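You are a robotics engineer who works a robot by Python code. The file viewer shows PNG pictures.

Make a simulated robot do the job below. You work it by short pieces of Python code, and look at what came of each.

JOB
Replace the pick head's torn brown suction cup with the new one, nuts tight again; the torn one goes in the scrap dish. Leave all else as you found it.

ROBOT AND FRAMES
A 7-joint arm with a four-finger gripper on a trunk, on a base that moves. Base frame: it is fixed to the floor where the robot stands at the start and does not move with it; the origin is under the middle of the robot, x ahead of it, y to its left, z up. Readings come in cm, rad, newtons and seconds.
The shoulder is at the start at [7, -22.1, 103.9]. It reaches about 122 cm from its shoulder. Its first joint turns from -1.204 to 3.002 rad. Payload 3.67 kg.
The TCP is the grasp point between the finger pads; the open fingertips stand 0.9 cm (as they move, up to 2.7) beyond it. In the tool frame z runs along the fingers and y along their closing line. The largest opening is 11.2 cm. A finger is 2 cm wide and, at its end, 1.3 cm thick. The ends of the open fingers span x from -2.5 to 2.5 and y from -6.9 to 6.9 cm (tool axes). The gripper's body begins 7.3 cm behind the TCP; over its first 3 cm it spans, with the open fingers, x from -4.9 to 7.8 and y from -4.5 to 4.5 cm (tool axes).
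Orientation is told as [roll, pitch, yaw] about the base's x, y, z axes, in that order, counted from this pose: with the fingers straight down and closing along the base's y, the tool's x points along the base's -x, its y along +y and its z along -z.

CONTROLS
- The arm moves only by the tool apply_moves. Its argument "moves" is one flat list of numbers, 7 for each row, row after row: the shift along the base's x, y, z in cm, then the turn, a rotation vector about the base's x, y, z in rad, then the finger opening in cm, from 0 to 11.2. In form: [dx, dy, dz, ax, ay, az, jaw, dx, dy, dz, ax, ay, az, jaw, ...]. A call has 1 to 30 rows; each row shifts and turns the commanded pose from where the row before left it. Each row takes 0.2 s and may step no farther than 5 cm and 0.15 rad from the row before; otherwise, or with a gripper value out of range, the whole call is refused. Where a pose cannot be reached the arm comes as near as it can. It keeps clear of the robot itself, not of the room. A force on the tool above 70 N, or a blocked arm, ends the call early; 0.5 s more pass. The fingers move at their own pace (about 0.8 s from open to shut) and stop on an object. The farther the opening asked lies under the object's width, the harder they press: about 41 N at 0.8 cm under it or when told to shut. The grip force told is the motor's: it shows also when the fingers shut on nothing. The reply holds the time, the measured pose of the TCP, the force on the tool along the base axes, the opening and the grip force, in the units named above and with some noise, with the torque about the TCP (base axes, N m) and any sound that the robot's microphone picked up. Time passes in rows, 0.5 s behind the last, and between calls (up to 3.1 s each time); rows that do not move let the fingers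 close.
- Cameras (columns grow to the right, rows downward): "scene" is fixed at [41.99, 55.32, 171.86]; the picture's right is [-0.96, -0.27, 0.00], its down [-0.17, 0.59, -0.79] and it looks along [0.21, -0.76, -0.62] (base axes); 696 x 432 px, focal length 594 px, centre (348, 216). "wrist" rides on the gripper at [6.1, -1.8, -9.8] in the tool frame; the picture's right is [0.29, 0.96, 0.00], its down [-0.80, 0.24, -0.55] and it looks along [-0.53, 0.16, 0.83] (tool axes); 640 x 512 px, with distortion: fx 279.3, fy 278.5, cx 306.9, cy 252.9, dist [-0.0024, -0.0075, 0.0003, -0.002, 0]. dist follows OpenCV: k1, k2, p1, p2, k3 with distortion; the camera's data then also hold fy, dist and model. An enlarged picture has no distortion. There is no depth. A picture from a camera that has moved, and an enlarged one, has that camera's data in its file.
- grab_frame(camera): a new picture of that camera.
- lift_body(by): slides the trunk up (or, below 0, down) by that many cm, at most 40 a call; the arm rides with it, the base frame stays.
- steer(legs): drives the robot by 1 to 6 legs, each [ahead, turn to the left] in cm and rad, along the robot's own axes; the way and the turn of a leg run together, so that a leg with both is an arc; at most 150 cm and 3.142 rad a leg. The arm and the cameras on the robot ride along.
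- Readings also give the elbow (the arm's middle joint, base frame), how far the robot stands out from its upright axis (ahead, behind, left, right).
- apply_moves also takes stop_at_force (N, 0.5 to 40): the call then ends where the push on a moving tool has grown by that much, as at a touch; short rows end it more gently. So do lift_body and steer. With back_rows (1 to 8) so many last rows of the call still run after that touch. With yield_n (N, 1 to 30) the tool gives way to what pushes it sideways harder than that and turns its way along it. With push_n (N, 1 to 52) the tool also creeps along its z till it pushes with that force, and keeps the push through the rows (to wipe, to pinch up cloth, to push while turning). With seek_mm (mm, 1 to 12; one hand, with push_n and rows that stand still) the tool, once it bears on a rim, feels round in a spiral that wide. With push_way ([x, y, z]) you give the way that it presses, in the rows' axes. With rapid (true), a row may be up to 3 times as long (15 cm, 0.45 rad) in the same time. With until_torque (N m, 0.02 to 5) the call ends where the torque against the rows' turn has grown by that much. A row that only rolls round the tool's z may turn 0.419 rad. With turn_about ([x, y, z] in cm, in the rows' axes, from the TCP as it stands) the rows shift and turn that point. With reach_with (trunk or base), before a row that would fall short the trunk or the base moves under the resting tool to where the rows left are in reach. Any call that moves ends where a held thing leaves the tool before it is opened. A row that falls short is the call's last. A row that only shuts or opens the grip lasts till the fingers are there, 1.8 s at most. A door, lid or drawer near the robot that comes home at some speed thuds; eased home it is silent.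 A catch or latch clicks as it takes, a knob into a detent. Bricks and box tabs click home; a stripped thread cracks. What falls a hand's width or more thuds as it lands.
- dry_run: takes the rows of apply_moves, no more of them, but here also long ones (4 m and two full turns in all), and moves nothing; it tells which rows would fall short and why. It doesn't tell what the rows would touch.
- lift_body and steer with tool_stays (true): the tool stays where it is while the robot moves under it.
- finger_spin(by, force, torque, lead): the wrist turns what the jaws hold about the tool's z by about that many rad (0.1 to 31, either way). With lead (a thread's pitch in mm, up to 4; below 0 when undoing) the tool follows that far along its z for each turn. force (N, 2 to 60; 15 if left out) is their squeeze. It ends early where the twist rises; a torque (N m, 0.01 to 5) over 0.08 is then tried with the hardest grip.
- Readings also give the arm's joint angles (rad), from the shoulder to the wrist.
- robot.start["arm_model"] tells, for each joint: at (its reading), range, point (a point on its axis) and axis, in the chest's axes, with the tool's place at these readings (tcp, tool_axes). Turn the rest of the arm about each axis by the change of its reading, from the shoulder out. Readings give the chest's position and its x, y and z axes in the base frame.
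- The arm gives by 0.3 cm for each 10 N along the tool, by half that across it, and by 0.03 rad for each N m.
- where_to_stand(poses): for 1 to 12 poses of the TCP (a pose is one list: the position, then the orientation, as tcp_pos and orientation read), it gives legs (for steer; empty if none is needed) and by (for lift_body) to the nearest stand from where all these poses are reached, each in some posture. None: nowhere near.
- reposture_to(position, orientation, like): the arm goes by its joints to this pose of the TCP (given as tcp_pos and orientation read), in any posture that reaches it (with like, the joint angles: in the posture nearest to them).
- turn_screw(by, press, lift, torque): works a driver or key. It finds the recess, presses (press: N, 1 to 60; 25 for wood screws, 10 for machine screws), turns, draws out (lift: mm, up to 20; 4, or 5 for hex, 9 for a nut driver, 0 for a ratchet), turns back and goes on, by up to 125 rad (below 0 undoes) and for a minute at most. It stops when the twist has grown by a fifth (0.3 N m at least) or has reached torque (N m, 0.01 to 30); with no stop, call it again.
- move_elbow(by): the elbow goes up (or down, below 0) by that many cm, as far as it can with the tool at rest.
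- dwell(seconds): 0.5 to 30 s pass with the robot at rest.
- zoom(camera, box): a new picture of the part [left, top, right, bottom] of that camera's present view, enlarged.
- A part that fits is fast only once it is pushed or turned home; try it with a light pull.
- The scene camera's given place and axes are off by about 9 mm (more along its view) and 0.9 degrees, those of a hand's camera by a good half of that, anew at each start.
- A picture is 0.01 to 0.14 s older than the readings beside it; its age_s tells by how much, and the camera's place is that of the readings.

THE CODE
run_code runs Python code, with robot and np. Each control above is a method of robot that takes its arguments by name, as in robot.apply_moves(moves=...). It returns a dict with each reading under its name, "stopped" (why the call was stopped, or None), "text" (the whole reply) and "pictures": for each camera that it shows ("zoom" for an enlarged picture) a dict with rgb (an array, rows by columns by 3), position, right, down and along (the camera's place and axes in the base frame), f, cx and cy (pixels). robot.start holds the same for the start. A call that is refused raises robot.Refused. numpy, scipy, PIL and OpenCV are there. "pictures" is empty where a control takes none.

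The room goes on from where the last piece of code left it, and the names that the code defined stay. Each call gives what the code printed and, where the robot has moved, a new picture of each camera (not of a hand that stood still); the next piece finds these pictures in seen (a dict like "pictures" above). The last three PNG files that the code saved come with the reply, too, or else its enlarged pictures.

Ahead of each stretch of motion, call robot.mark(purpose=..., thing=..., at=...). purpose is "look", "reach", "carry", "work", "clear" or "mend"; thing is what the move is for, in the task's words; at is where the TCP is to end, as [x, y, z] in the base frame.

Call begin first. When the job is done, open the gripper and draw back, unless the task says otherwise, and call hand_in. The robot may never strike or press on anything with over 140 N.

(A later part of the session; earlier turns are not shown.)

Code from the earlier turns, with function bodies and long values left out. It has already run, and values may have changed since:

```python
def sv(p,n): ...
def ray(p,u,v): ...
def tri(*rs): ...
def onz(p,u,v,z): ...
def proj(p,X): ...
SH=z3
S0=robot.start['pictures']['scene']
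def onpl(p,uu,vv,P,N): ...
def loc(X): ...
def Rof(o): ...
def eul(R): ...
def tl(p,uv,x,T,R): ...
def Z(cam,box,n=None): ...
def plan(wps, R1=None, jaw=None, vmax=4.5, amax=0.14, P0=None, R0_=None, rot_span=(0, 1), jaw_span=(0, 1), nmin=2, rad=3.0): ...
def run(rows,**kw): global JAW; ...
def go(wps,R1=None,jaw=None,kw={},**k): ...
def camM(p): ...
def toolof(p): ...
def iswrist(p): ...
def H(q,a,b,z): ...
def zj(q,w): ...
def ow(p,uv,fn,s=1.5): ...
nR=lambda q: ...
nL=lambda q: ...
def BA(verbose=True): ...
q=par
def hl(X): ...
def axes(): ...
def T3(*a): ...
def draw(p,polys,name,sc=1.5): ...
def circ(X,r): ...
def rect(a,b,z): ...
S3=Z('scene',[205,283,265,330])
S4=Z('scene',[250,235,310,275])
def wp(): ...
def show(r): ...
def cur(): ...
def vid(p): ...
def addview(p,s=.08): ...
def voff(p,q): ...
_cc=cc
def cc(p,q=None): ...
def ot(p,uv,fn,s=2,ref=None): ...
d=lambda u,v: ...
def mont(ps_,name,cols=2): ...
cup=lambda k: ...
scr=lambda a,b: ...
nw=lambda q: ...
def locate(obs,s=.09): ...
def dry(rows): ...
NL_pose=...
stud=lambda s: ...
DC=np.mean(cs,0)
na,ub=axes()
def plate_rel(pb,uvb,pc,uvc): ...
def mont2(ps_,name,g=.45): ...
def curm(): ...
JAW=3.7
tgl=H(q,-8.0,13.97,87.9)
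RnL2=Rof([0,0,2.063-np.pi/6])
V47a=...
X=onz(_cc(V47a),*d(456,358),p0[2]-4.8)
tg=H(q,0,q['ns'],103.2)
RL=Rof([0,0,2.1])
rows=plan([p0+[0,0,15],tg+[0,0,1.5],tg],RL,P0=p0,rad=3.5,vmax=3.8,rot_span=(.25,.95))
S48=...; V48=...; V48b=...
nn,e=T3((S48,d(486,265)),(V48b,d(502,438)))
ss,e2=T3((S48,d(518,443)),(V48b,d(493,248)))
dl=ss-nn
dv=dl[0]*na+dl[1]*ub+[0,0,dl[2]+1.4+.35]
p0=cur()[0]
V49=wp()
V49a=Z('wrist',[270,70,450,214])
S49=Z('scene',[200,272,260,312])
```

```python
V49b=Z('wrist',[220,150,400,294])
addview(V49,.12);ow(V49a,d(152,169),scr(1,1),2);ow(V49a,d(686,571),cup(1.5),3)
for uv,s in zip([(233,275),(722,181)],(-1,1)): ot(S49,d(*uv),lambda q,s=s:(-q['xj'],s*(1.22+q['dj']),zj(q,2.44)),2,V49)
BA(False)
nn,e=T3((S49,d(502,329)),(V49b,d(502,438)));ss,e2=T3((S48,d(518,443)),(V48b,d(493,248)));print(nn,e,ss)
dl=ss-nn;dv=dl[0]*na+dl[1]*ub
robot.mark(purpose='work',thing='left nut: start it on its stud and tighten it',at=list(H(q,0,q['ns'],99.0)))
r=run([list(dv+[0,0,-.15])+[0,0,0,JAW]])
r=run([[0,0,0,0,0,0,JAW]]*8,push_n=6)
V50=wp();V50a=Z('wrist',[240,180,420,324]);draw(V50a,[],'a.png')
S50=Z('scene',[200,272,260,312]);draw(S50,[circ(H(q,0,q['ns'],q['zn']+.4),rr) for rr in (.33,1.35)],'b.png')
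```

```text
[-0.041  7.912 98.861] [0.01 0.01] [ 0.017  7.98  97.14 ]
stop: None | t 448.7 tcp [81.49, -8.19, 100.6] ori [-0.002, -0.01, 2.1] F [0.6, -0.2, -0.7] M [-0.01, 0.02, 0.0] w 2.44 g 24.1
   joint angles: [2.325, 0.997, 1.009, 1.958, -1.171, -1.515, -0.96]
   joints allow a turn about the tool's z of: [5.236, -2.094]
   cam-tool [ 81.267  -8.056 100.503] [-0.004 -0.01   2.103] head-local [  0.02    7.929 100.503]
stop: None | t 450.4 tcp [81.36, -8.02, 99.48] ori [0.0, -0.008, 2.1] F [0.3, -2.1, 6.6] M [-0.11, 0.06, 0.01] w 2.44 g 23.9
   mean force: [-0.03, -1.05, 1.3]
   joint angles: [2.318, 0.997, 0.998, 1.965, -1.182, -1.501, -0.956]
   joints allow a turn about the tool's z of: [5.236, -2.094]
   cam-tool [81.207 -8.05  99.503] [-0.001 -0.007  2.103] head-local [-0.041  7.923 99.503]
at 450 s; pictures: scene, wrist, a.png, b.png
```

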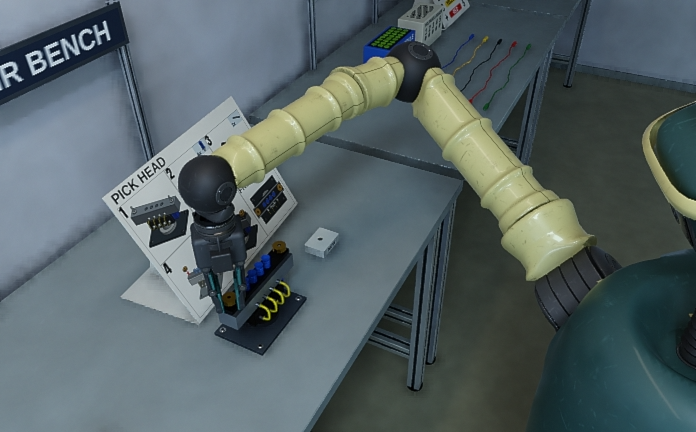

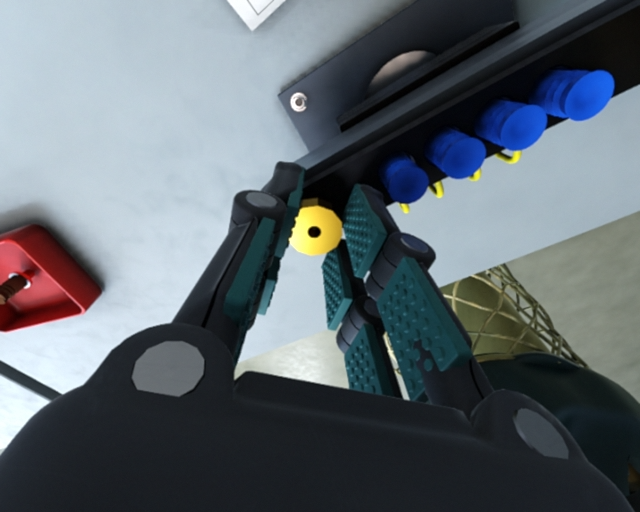

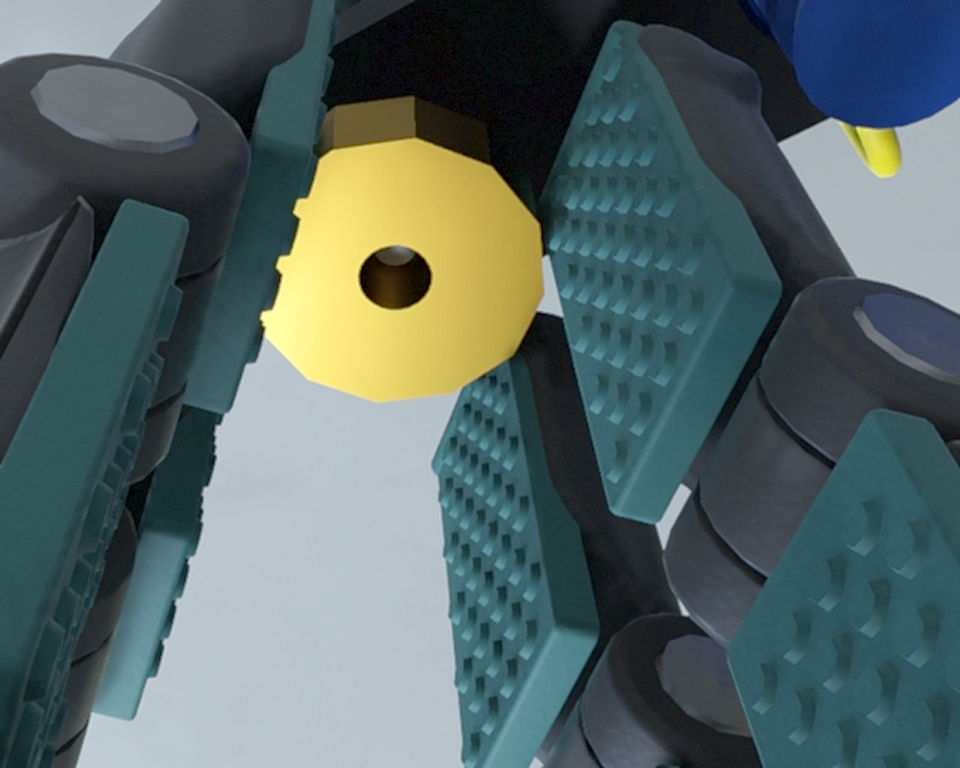

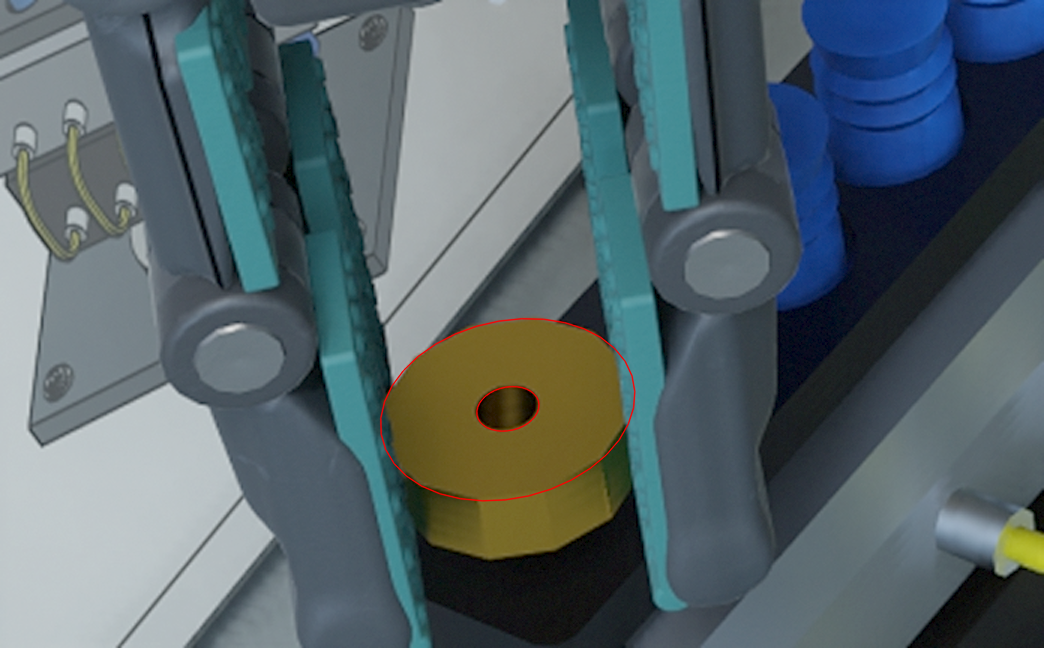

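```python
r=show(robot.finger_spin(by=15,force=15,torque=0.6,lead=1.0));print(r['elbow'])
V51=wp();V51a=Z('wrist',[240,180,420,324]);draw(V51a,[circ(cur()[0]-[0,0,1.72],rr) for rr in (.33,1.35)],'a.png')
S51=Z('scene',[200,275,260,315]);draw(S51,[circ(nL(q),rr) for rr in (.33,1.35)],'b.png')
```

```text
stop: None | t 491.2 tcp [81.38, -7.97, 99.48] ori [0.008, 0.014, -0.321] F [-0.3, 0.8, 0.2] M [-0.04, -0.01, 0.01] w 3.71 g 0.0
   mean force: [-0.05, 0.17, -0.68]
   joint angles: [2.803, 0.316, 0.061, 1.963, -0.396, -0.888, 0.833]
   fingers rolled: 14.992
   strokes: 6
   cam-tool [81.295 -8.095 99.47 ] [ 0.007  0.014 -0.32 ] head-local [ 0.055  7.897 99.47 ]
[47.16, -26.74, 149.43]
at 491 s; pictures: scene, wrist, a.png, b.png
```

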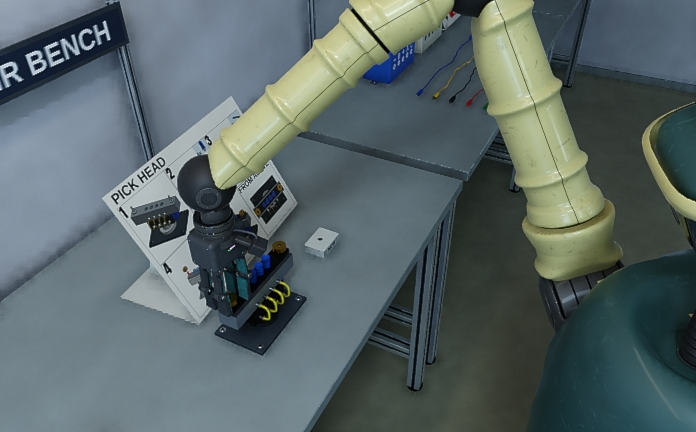

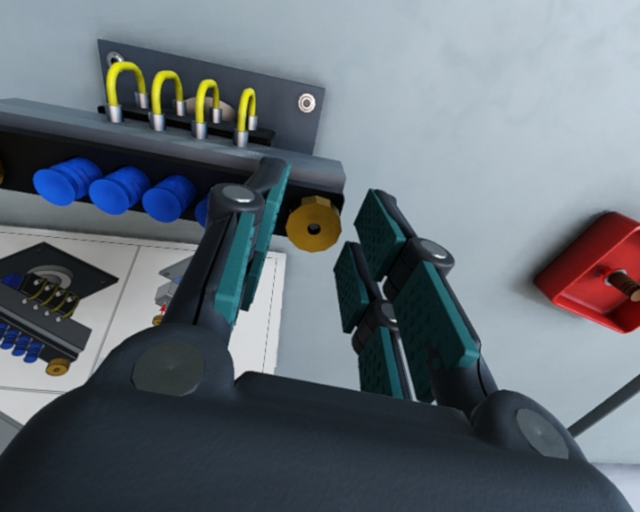

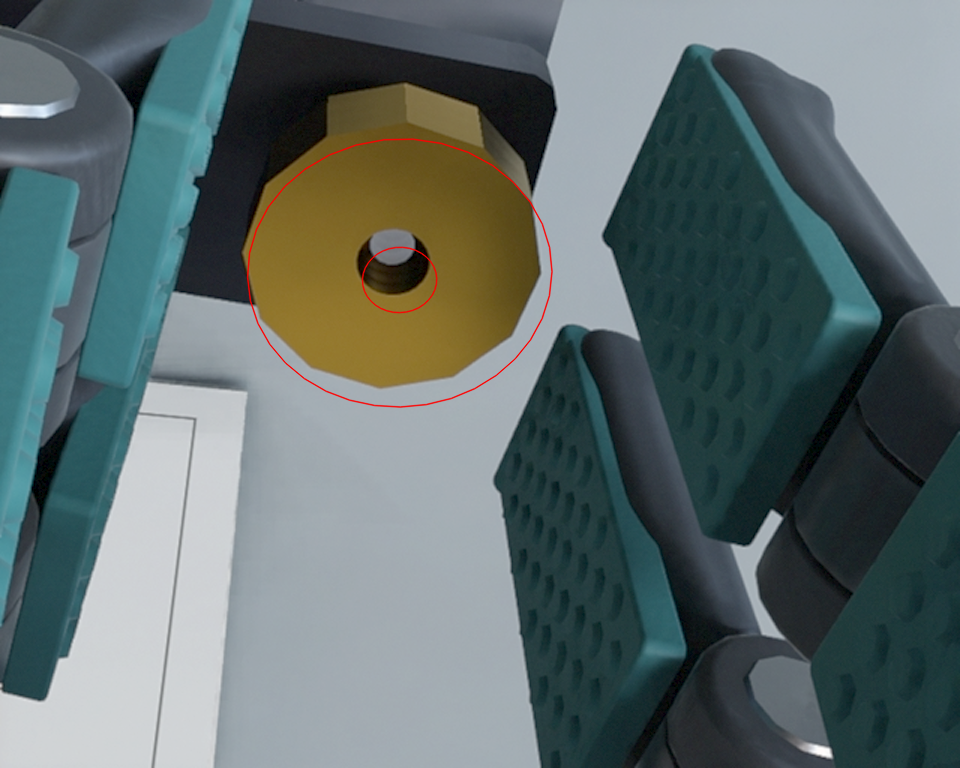

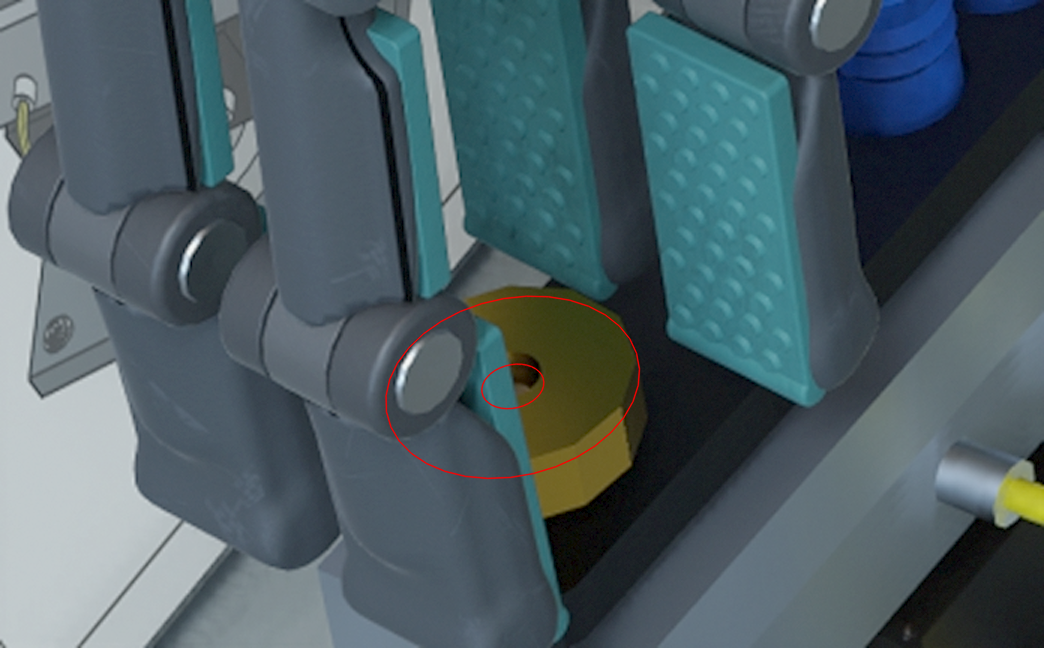

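```python
JAW=3.3
rows=[[0,.03,-.15,-.003,-.006,.1,JAW],[0,.02,-.15,-.002,-.004,.14,JAW]]+[[0,0,0,0,0,a,JAW] for a in (.25,.3,.3,.3,.3,.3,.22,.1)]
r=run(rows)
r=show(robot.finger_spin(by=14,force=15,torque=0.6,lead=1.0));print(r['elbow'])
V52=wp();V52a=Z('wrist',[240,180,420,324]);draw(V52a,[circ(cur()[0]-[0,0,1.72],rr) for rr in (.33,1.35)],'a.png')
S52=Z('scene',[200,275,260,315]);draw(S52,[circ(nL(q),rr) for rr in (.33,1.35)],'b.png')
```

```text
stop: None | t 493.8 tcp [81.56, -8.05, 99.14] ori [0.002, 0.003, 1.994] F [1.0, -1.5, 0.0] M [-0.02, -0.02, 0.02] w 3.29 g 0.0
   joint angles: [2.66, 0.747, 0.482, 1.969, -0.941, -1.192, -1.018]
   joints allow a turn about the tool's z of: [4.712, -2.094]
   cam-tool [81.513 -7.989 99.128] [0.001 0.006 1.992] head-local [ 0.246  8.046 99.128]
stop: the twist at the wrist rose to the torque asked for | t 527.6 tcp [80.83, -8.92, 98.89] ori [-0.004, -0.018, -2.187] F [-0.2, -0.1, -0.4] M [0.01, 0.02, -0.01] w 5.56 g 0.2
   mean force: [0.1, 1.2, 0.04]
   joint angles: [2.766, -0.098, -0.255, 1.983, 0.23, -0.841, 2.128]
   fingers rolled: 8.552
   strokes: 5
   stopped: the twist at the wrist rose to the torque asked for
   cam-tool [80.597 -8.811 98.86 ] [-0.005 -0.014 -2.186] head-local [-0.476  7.051 98.86 ]
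[42.98, -6.89, 151.14]
at 528 s; pictures: scene, wrist, a.png, b.png
```

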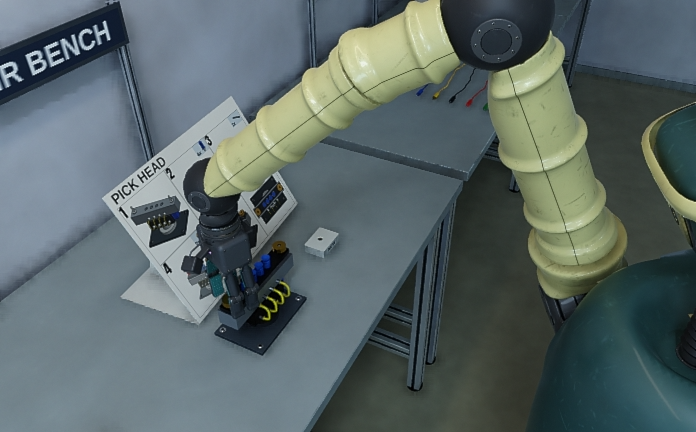

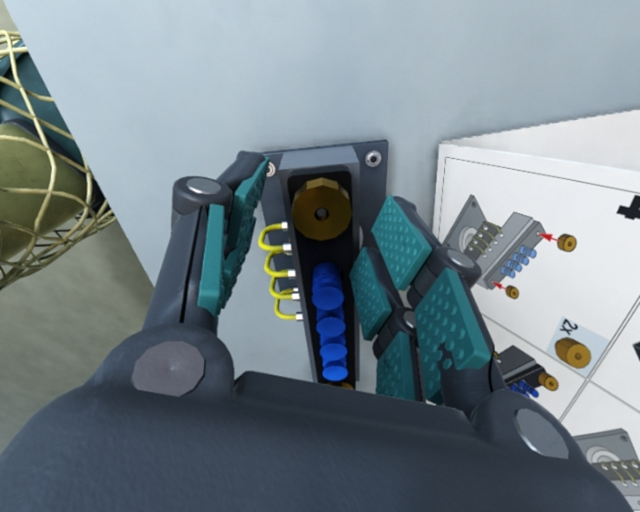

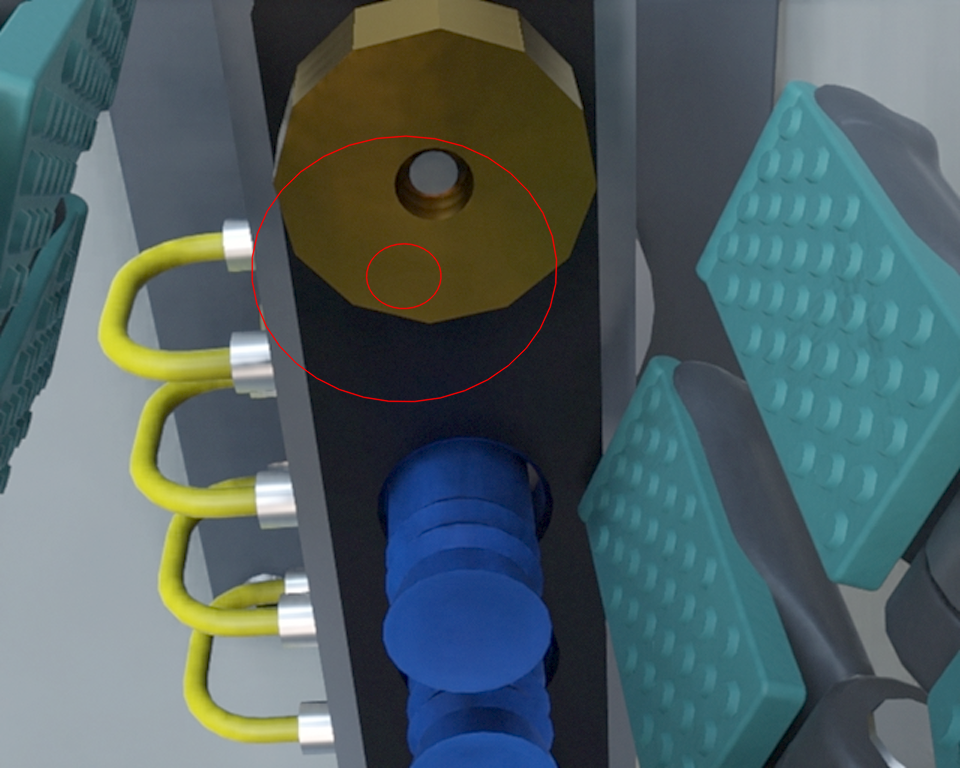

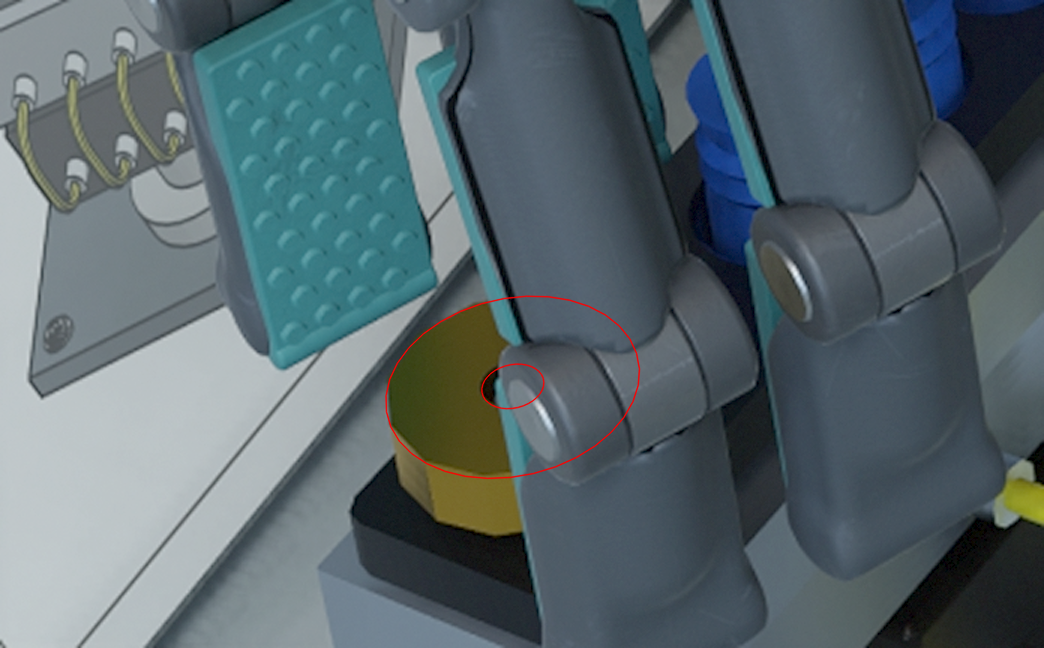

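```python
JAW=5.5;p0=curm();Rc=cur()[1];y0=eul(Rc)[2]
robot.mark(purpose='mend',thing='left nut: centre the hand on it again',at=list(H(q,0,q['ns'],99.0)))
top=H(q,0,q['ns'],101.4)
A_=plan([p0+[0,0,1.8],top],Rof([0,0,y0+.25]),3.6,P0=p0,R0_=Rc,vmax=1.2,rad=1,rot_span=(.3,1),jaw_span=(.3,1))
tot=-0.2-(y0+.25);nr=int(np.ceil(tot/.33))
rows=np.r_[A_,[[0,0,0,0,0,tot/nr,3.6]]*nr]
if dry(rows):
    r=run(rows)
    V53=wp();V53a=Z('wrist',[230,140,410,284]);draw(V53a,[circ(nL(q),rr) for rr in (.33,1.35)]+[circ(np.r_[cur()[0][:2],q['zn']],.05)],'a.png')
    V53b=Z('wrist',[20,90,290,306]);draw(V53b,[circ(cup(k)(q),.8) for k in (-1.5,-.5,.5,1.5)],'c.png')
    S53=Z('scene',[200,262,280,318]);draw(S53,[circ(nL(q),rr) for rr in (.33,1.35)],'b.png')
```

```text
dry: 10 every row is in reach
stop: None | t 530.2 tcp [81.48, -7.96, 101.33] ori [0.006, -0.007, -0.195] F [-0.8, -0.1, -0.2] M [-0.02, -0.02, 0.03] w 3.66 g 0.0
   joint angles: [2.826, 0.36, 0.105, 1.957, -0.469, -0.934, 0.778]
   joints allow a turn about the tool's z of: [2.618, -4.363]
   cam-tool [ 81.402  -7.922 101.546] [ 0.004 -0.005 -0.195] head-local [  0.123   8.089 101.546]
at 530 s; pictures: scene, wrist, a.png, c.png, b.png
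```

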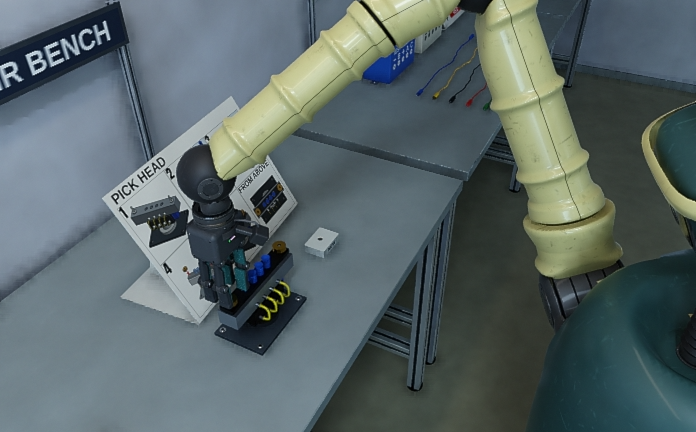

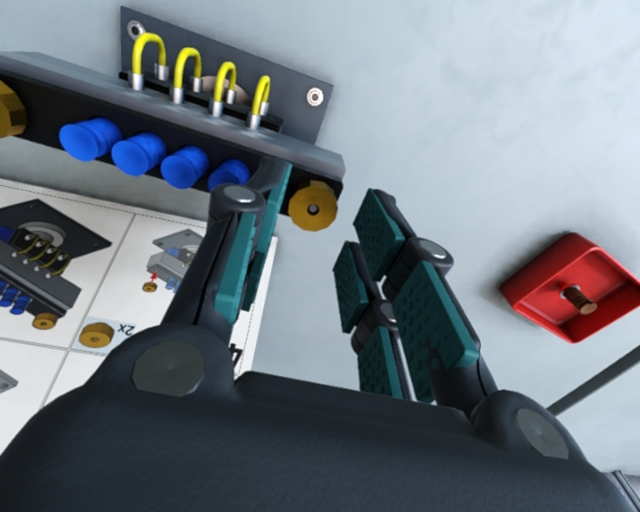

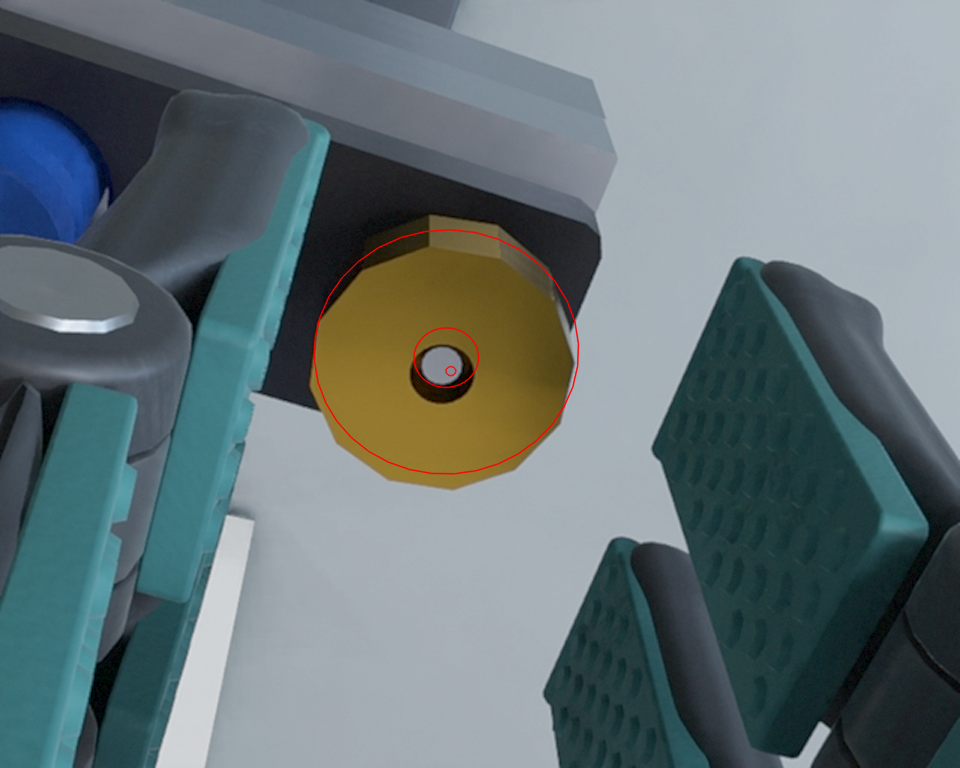

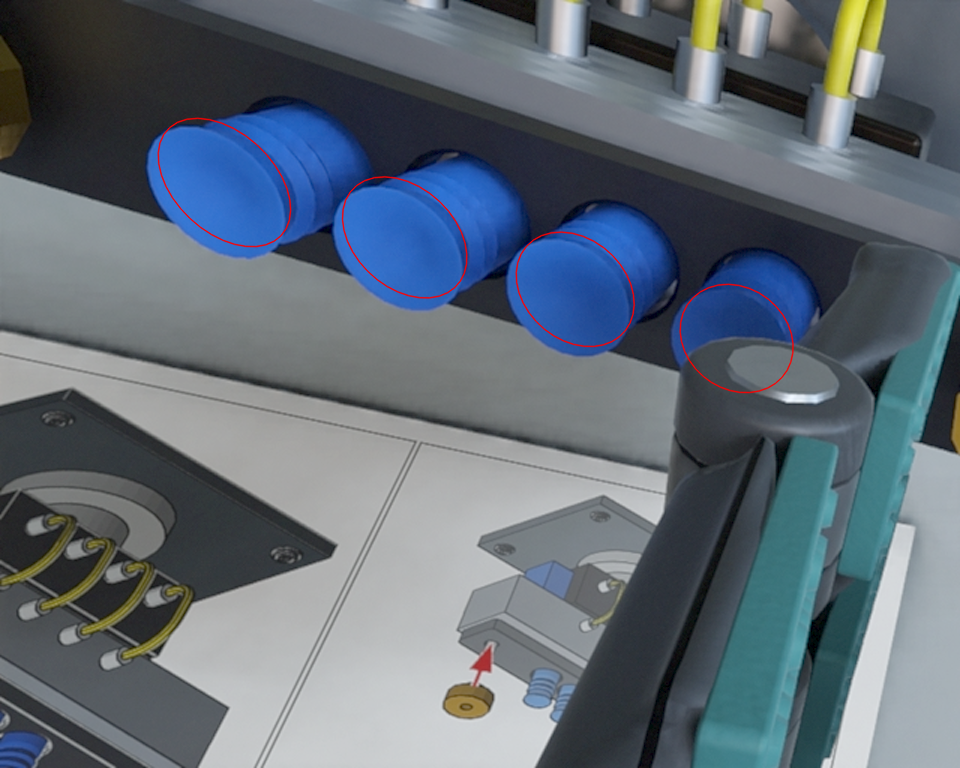

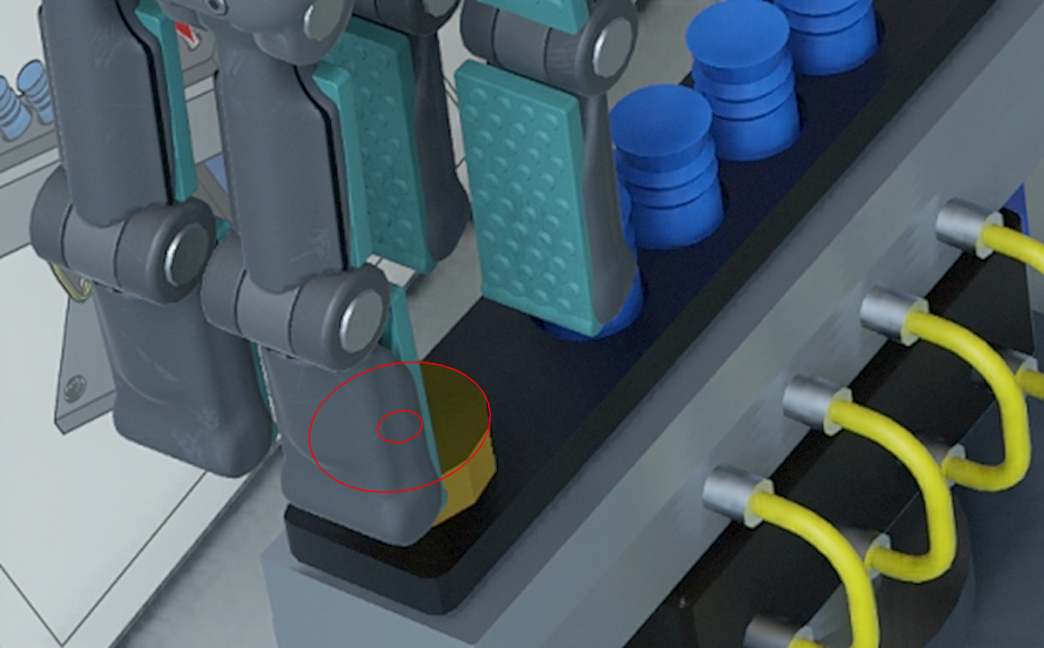

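```python
p0=locate([(V53a,d(442,375),nL(q)+[0,0,.02]),(V53,(315,97),scr(-1,1)(q)),(V53b,d(398,247),cup(-.5)(q)),(V53b,d(568,297),cup(.5)(q))])
tg=H(q,0,q['ns'],99.0)
rows=plan([tg+[0,0,1.5],tg],Rof([0,0,-0.075]),3.3,P0=p0,vmax=.9,rad=.7,jaw_span=(0,.3))
r=run(np.r_[rows,[[0,0,0,0,0,0,3.3],[0,0,0,0,0,0,1.5]]])
robot.mark(purpose='work',thing='left nut: tighten it',at=list(tg))
if r['grip_width']<2.6:
    r=run([[0,0,-.002,0,0,-.1,JAW]]*24,until_torque=0.6)
V54=wp();V54a=Z('wrist',[200,130,440,322]);draw(V54a,[],'a.png')
S54=Z('scene',[200,262,280,318]);draw(S54,[circ(nL(q),rr) for rr in (.33,1.35)],'b.png')
```

```text
locate off [-0.073  0.032 -0.164] res [-0.  -1.2  0.1 -1.1 -0.4  0.3  0.5  1.2 -0.9  0.6 -0.2] local [  0.045   8.104 101.382]
stop: None | t 532.0 tcp [81.41, -8.23, 99.02] ori [-0.001, 0.001, -0.076] F [1.3, 2.0, -0.1] M [0.06, -0.02, -0.02] w 2.41 g 31.8
   mean force: [0.37, 0.81, -0.11]
   joint angles: [2.793, 0.391, 0.124, 1.97, -0.524, -0.916, 0.705]
   joints allow a turn about the tool's z of: [2.793, -4.189]
   cam-tool [81.29  -8.149 99.081] [-0.002  0.003 -0.076] head-local [ 0.062  7.843 99.081]
stop: stopped in row 18: the torque grew by the amount asked; the commanded pose is now the measured one | t 537.1 tcp [81.41, -8.24, 98.99] ori [0.003, 0.007, -1.802] F [-1.9, 1.5, 2.9] M [0.0, -0.18, -0.19] w 2.41 g 39.3
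   joint angles: [2.784, -0.007, -0.176, 1.974, 0.101, -0.813, 1.871]
   joints allow a turn about the tool's z of: [1.047, -5.934]
   stopped in row 18: the torque grew by the amount asked; the commanded pose is now the measured one
   cam-tool [81.223 -8.039 98.953] [ 0.001  0.008 -1.799] head-local [-0.027  7.936 98.953]
at 537 s; pictures: scene, wrist, a.png, b.png
```

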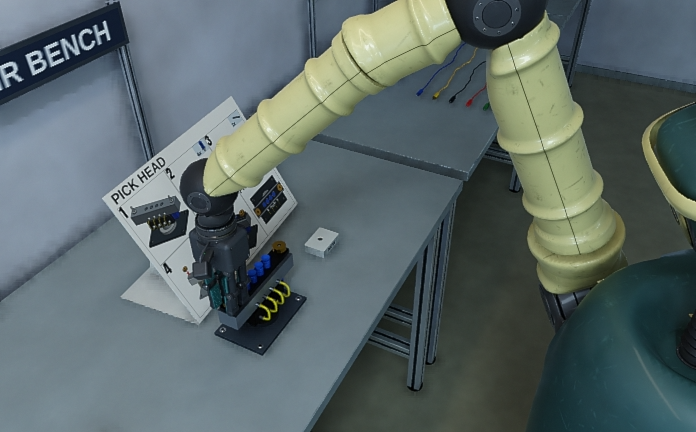

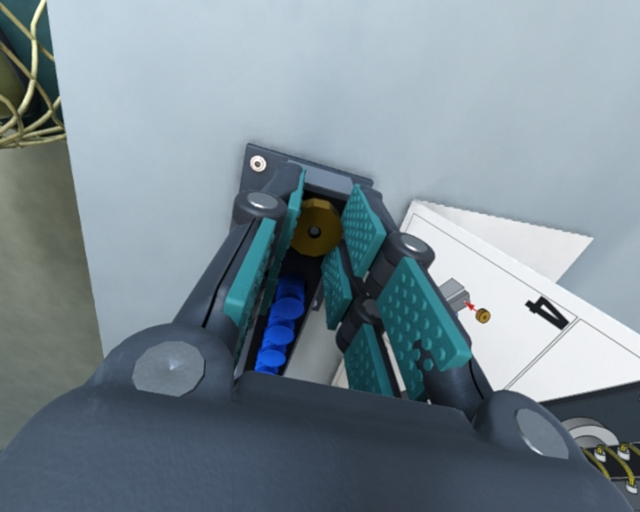

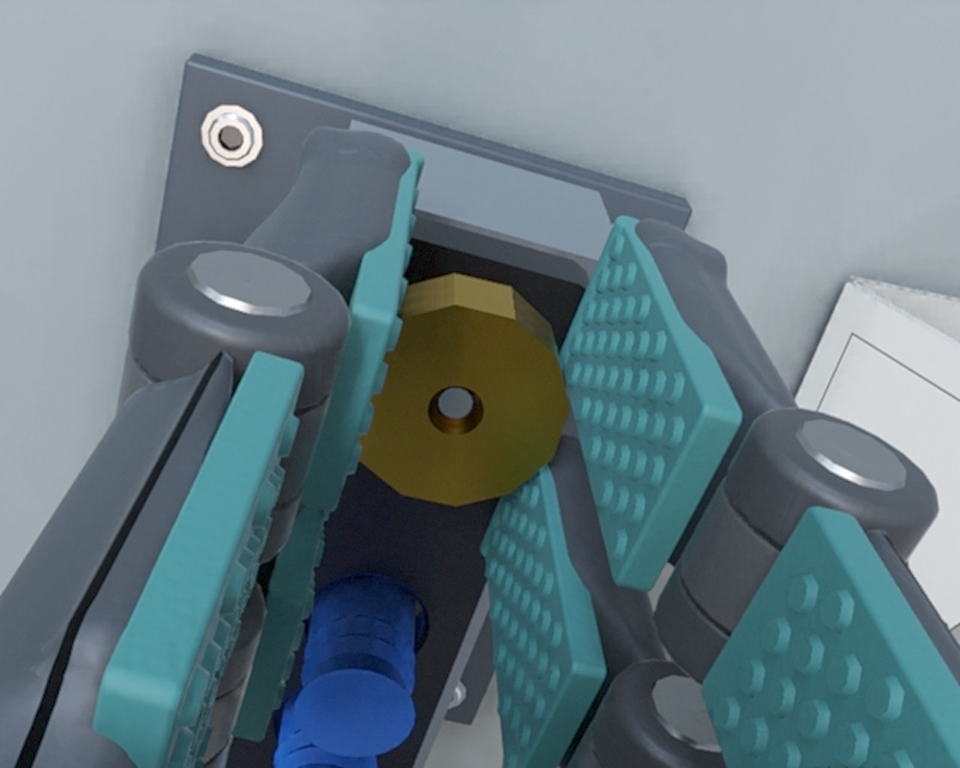

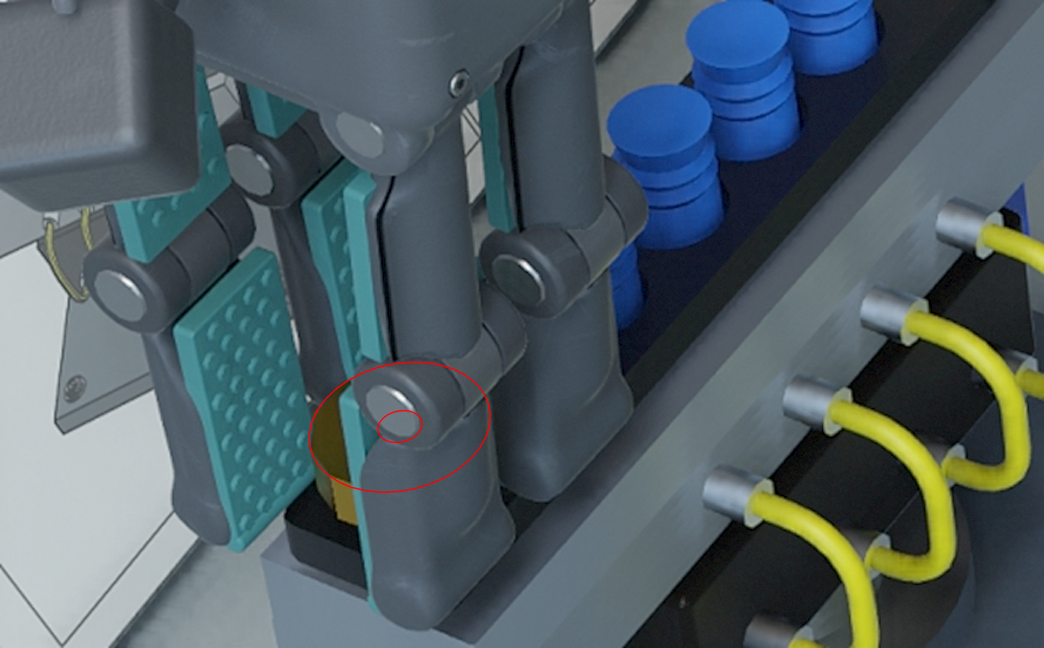

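```python
p0=curm();end=H(q,-14,-3,114)
robot.mark(purpose='clear',thing='pick head, finished',at=list(end))
JAW=5.0
rows=np.r_[[[0,0,0,0,0,0,5.0],[0,0,.7,0,0,0,5.0],[0,0,1.6,0,0,0,5.0]],plan([p0+[0,0,9],end],Rof([0,0,-1.2]),9.0,P0=p0+[0,0,2.3],rad=4,vmax=4,rot_span=(.15,1),jaw_span=(.1,.8))]
if dry(rows): r=run(rows)
F1=Z('scene',[215,235,305,320]);mont([SH,F1],'a.png')
F2=Z('scene',[205,283,265,330]);F3=Z('scene',[250,235,310,275]);mont([S3,F2,S4,F3],'b.png')
```

```text
dry: 11 would fall short: row 8, 9, 10, 11 (row 8: the arm would meet the robot's body; short by 2.6 cm and 0.07 rad; another posture of the arm reaches the last pose; with reach_with the robot looks for a place from which the rows are in reach)
at 537 s; pictures: scene, wrist, a.png, b.png
```

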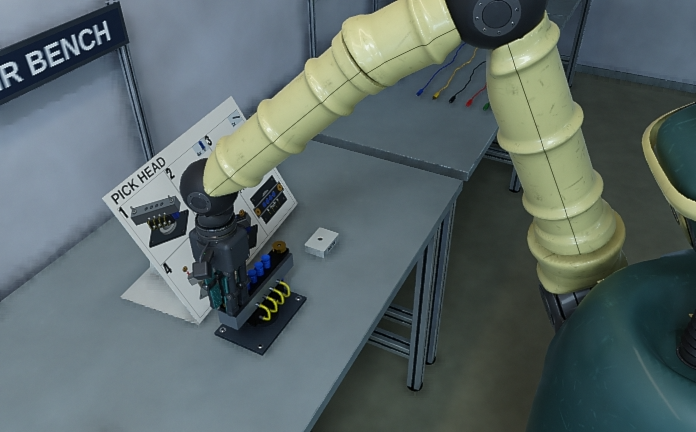

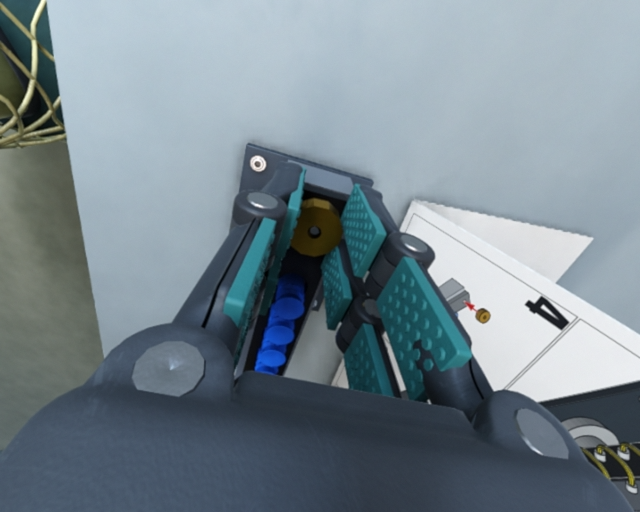

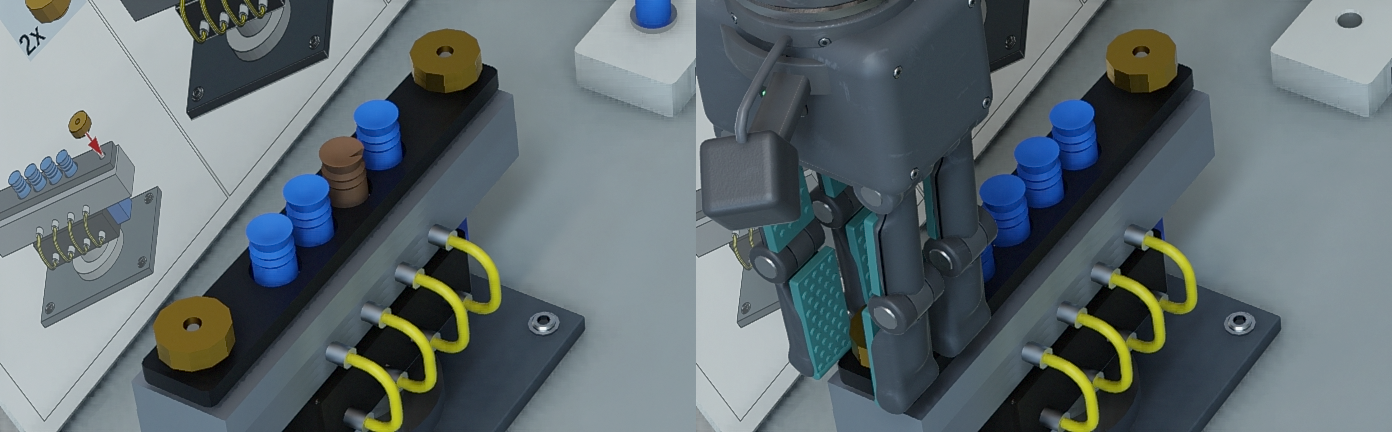

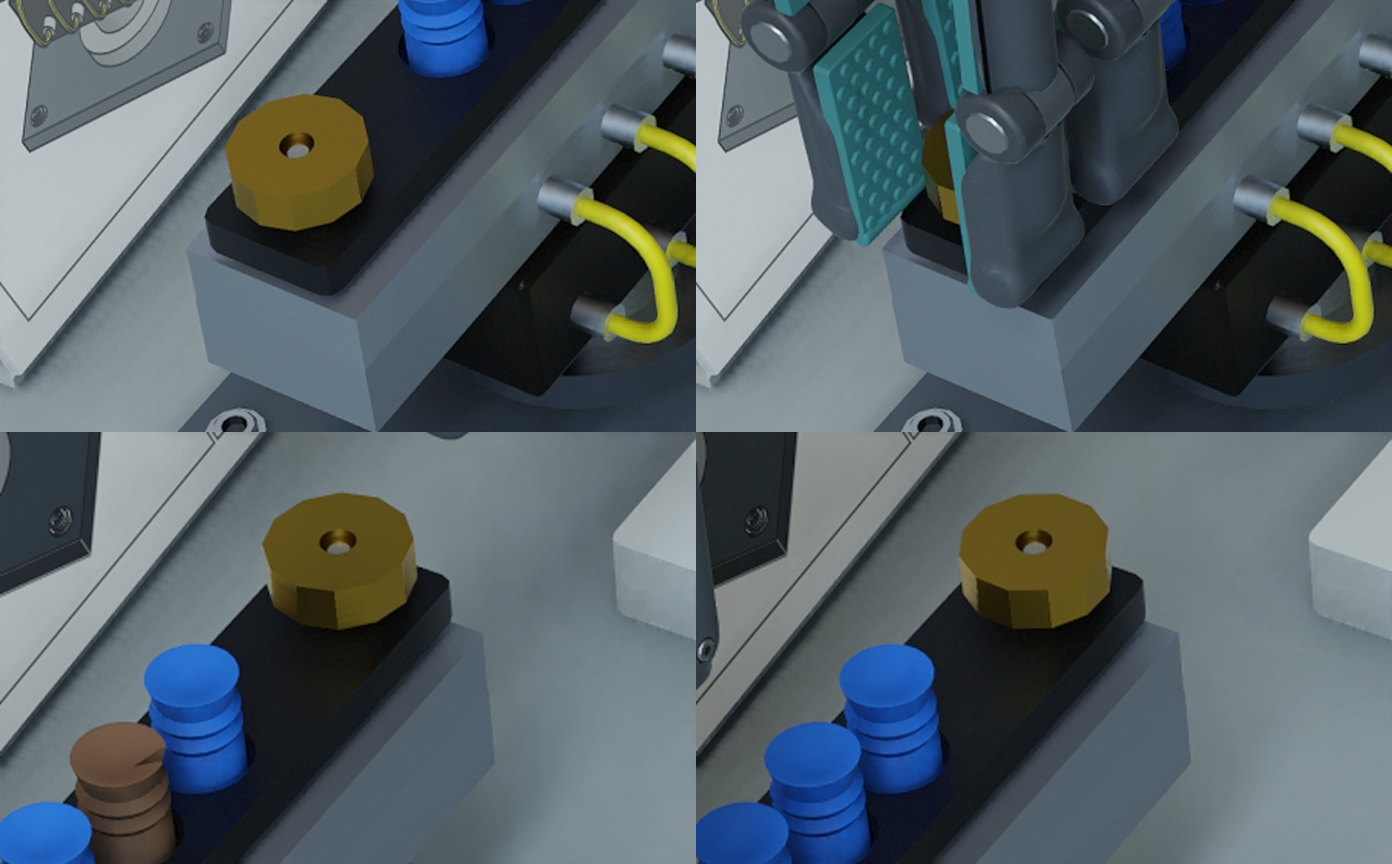

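```python
for end,yw in [(H(q,-6,-2,114),-.6),(H(q,-4,0,114),-.6),(H(q,-3,6,114),-.8),(H(q,0,8,113),-1.2)]:
    JAW=5.0
    rows=np.r_[[[0,0,0,0,0,0,5.0],[0,0,.7,0,0,0,5.0],[0,0,1.6,0,0,0,5.0]],plan([p0+[0,0,8],end],Rof([0,0,yw]),9.0,P0=p0+[0,0,2.3],rad=4,vmax=4,rot_span=(.05,1),jaw_span=(.1,.8))]
    if dry(rows):
        robot.mark(purpose='clear',thing='pick head, finished',at=list(end));r=run(rows);break
F1=Z('scene',[215,235,305,320]);mont([SH,F1],'a.png')
F2=Z('scene',[205,283,265,330]);F3=Z('scene',[250,235,310,275]);mont([S3,F2,S4,F3],'b.png')
c=proj(cc(wp()),DC-[0,0,2]);print(c)
if 0<c[0]<640 and 0<c[1]<512: F4=Z('wrist',[max(0,c[0]-70),max(0,c[1]-56),min(640,c[0]+70),min(512,c[1]+56)],'c.png')
```

```text
dry: 15 would fall short: row 13, 14, 15 (row 13: the arm would meet the robot's body; short by 0.8 cm and 0.052 rad; another posture of the arm reaches the last pose; with reach_with the robot looks for a place from which the rows are in reach)
dry: 15 every row is in reach
stop: None | t 540.9 tcp [75.76, -15.03, 114.34] ori [0.007, 0.0, -0.589] F [-0.1, -0.2, -0.5] M [0.03, -0.02, 0.03] w 9.03 g 0.0
   joint angles: [2.96, -0.227, -0.466, 1.963, 0.319, -1.131, 0.318]
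   joints allow a turn about the tool's z of: [0.0, -3.316]
   cam-tool [ 75.55  -15.083 114.183] [ 0.006 -0.    -0.591] head-local [ -4.094  -0.142 114.183]
[618.787 176.379]
at 541 s; pictures: scene, wrist, a.png, b.png, c.png
```

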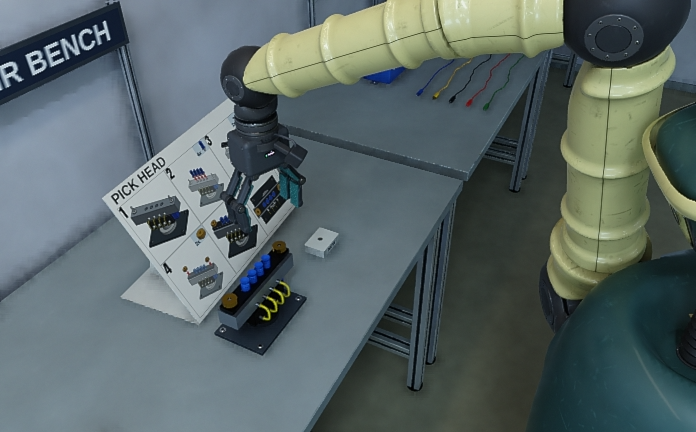

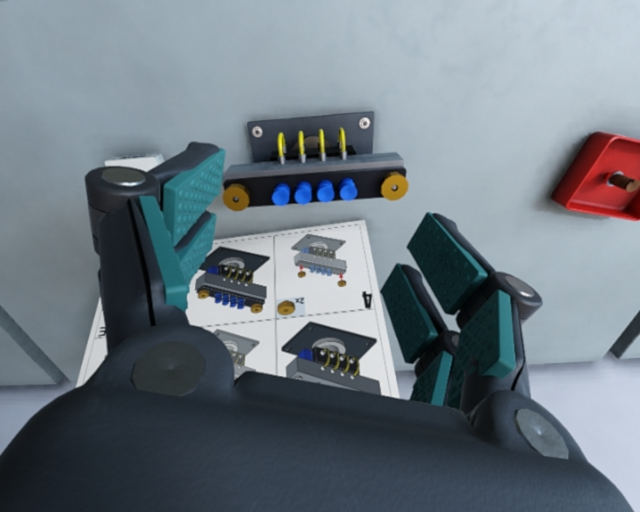

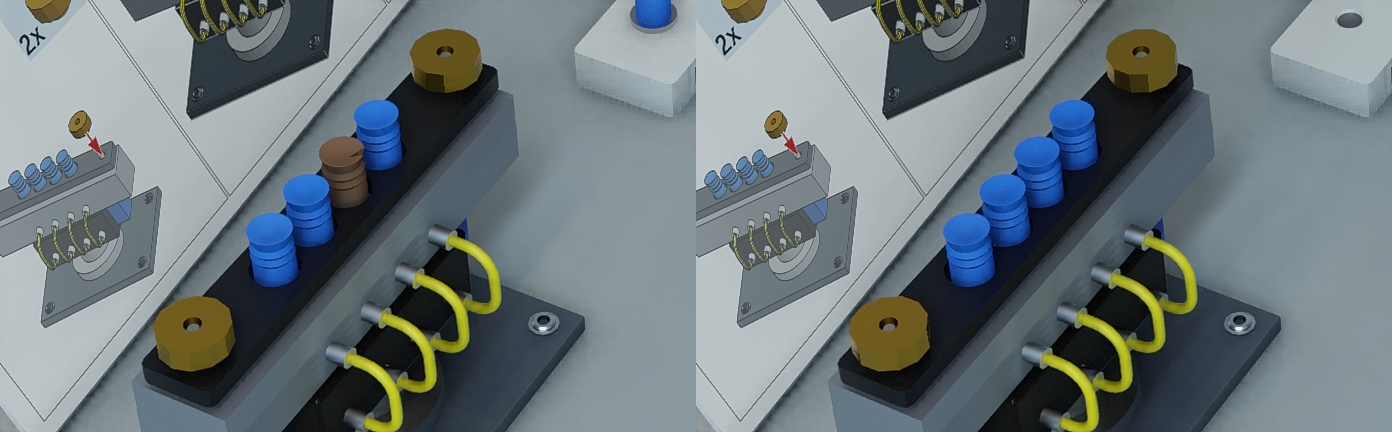

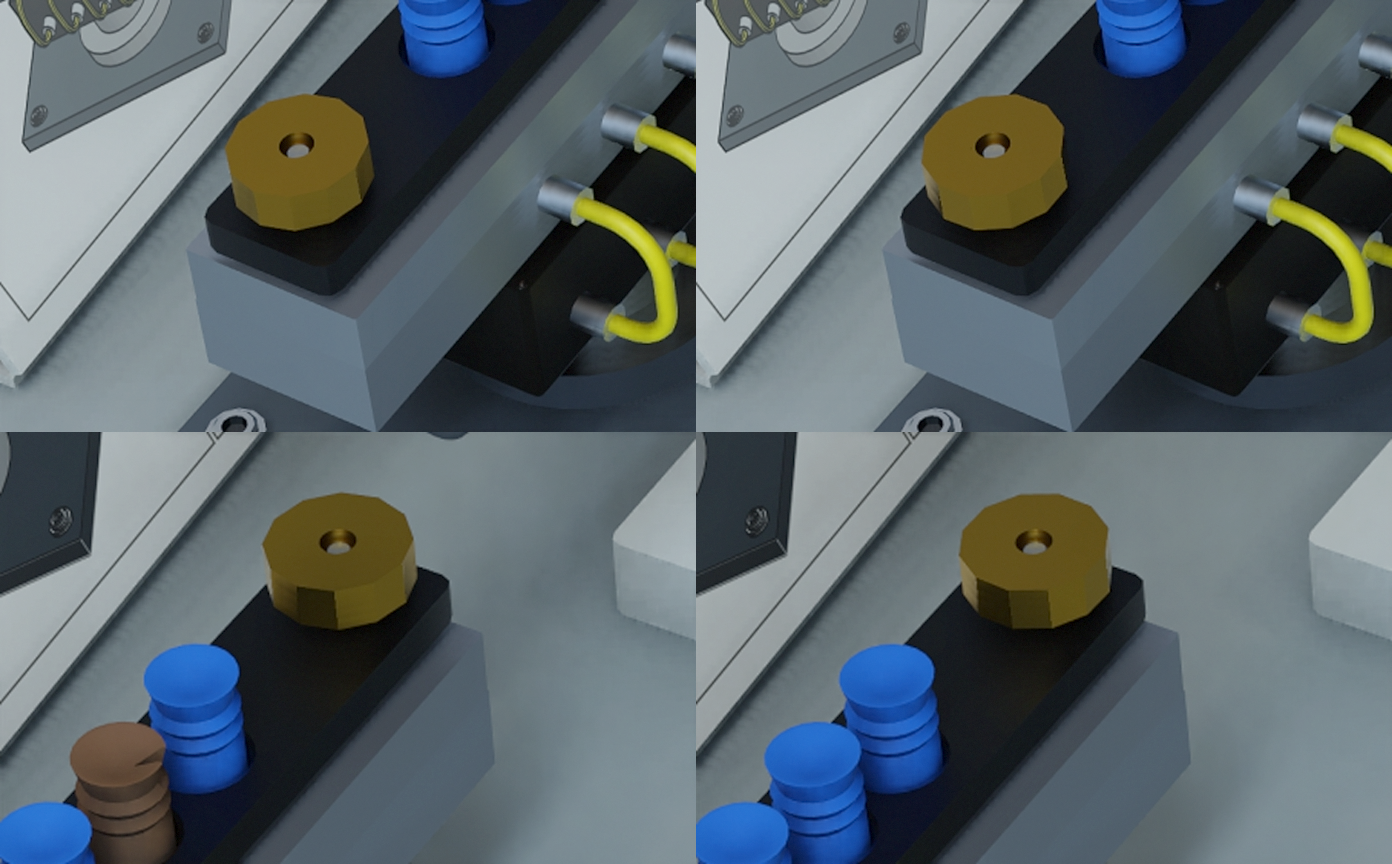

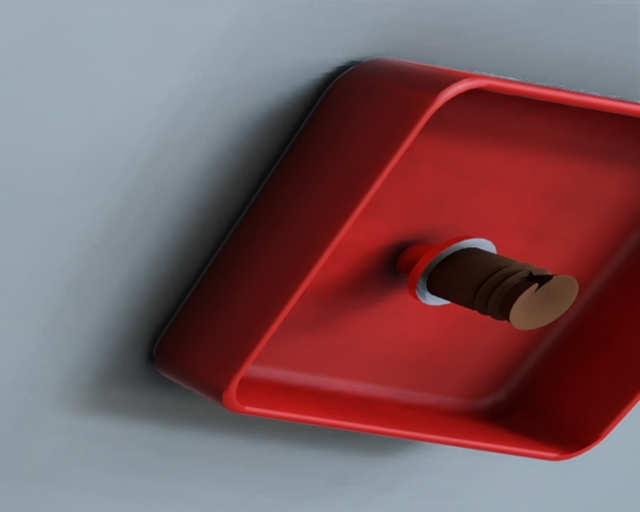

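Request:
hand_in()

```text
Handed in.
```

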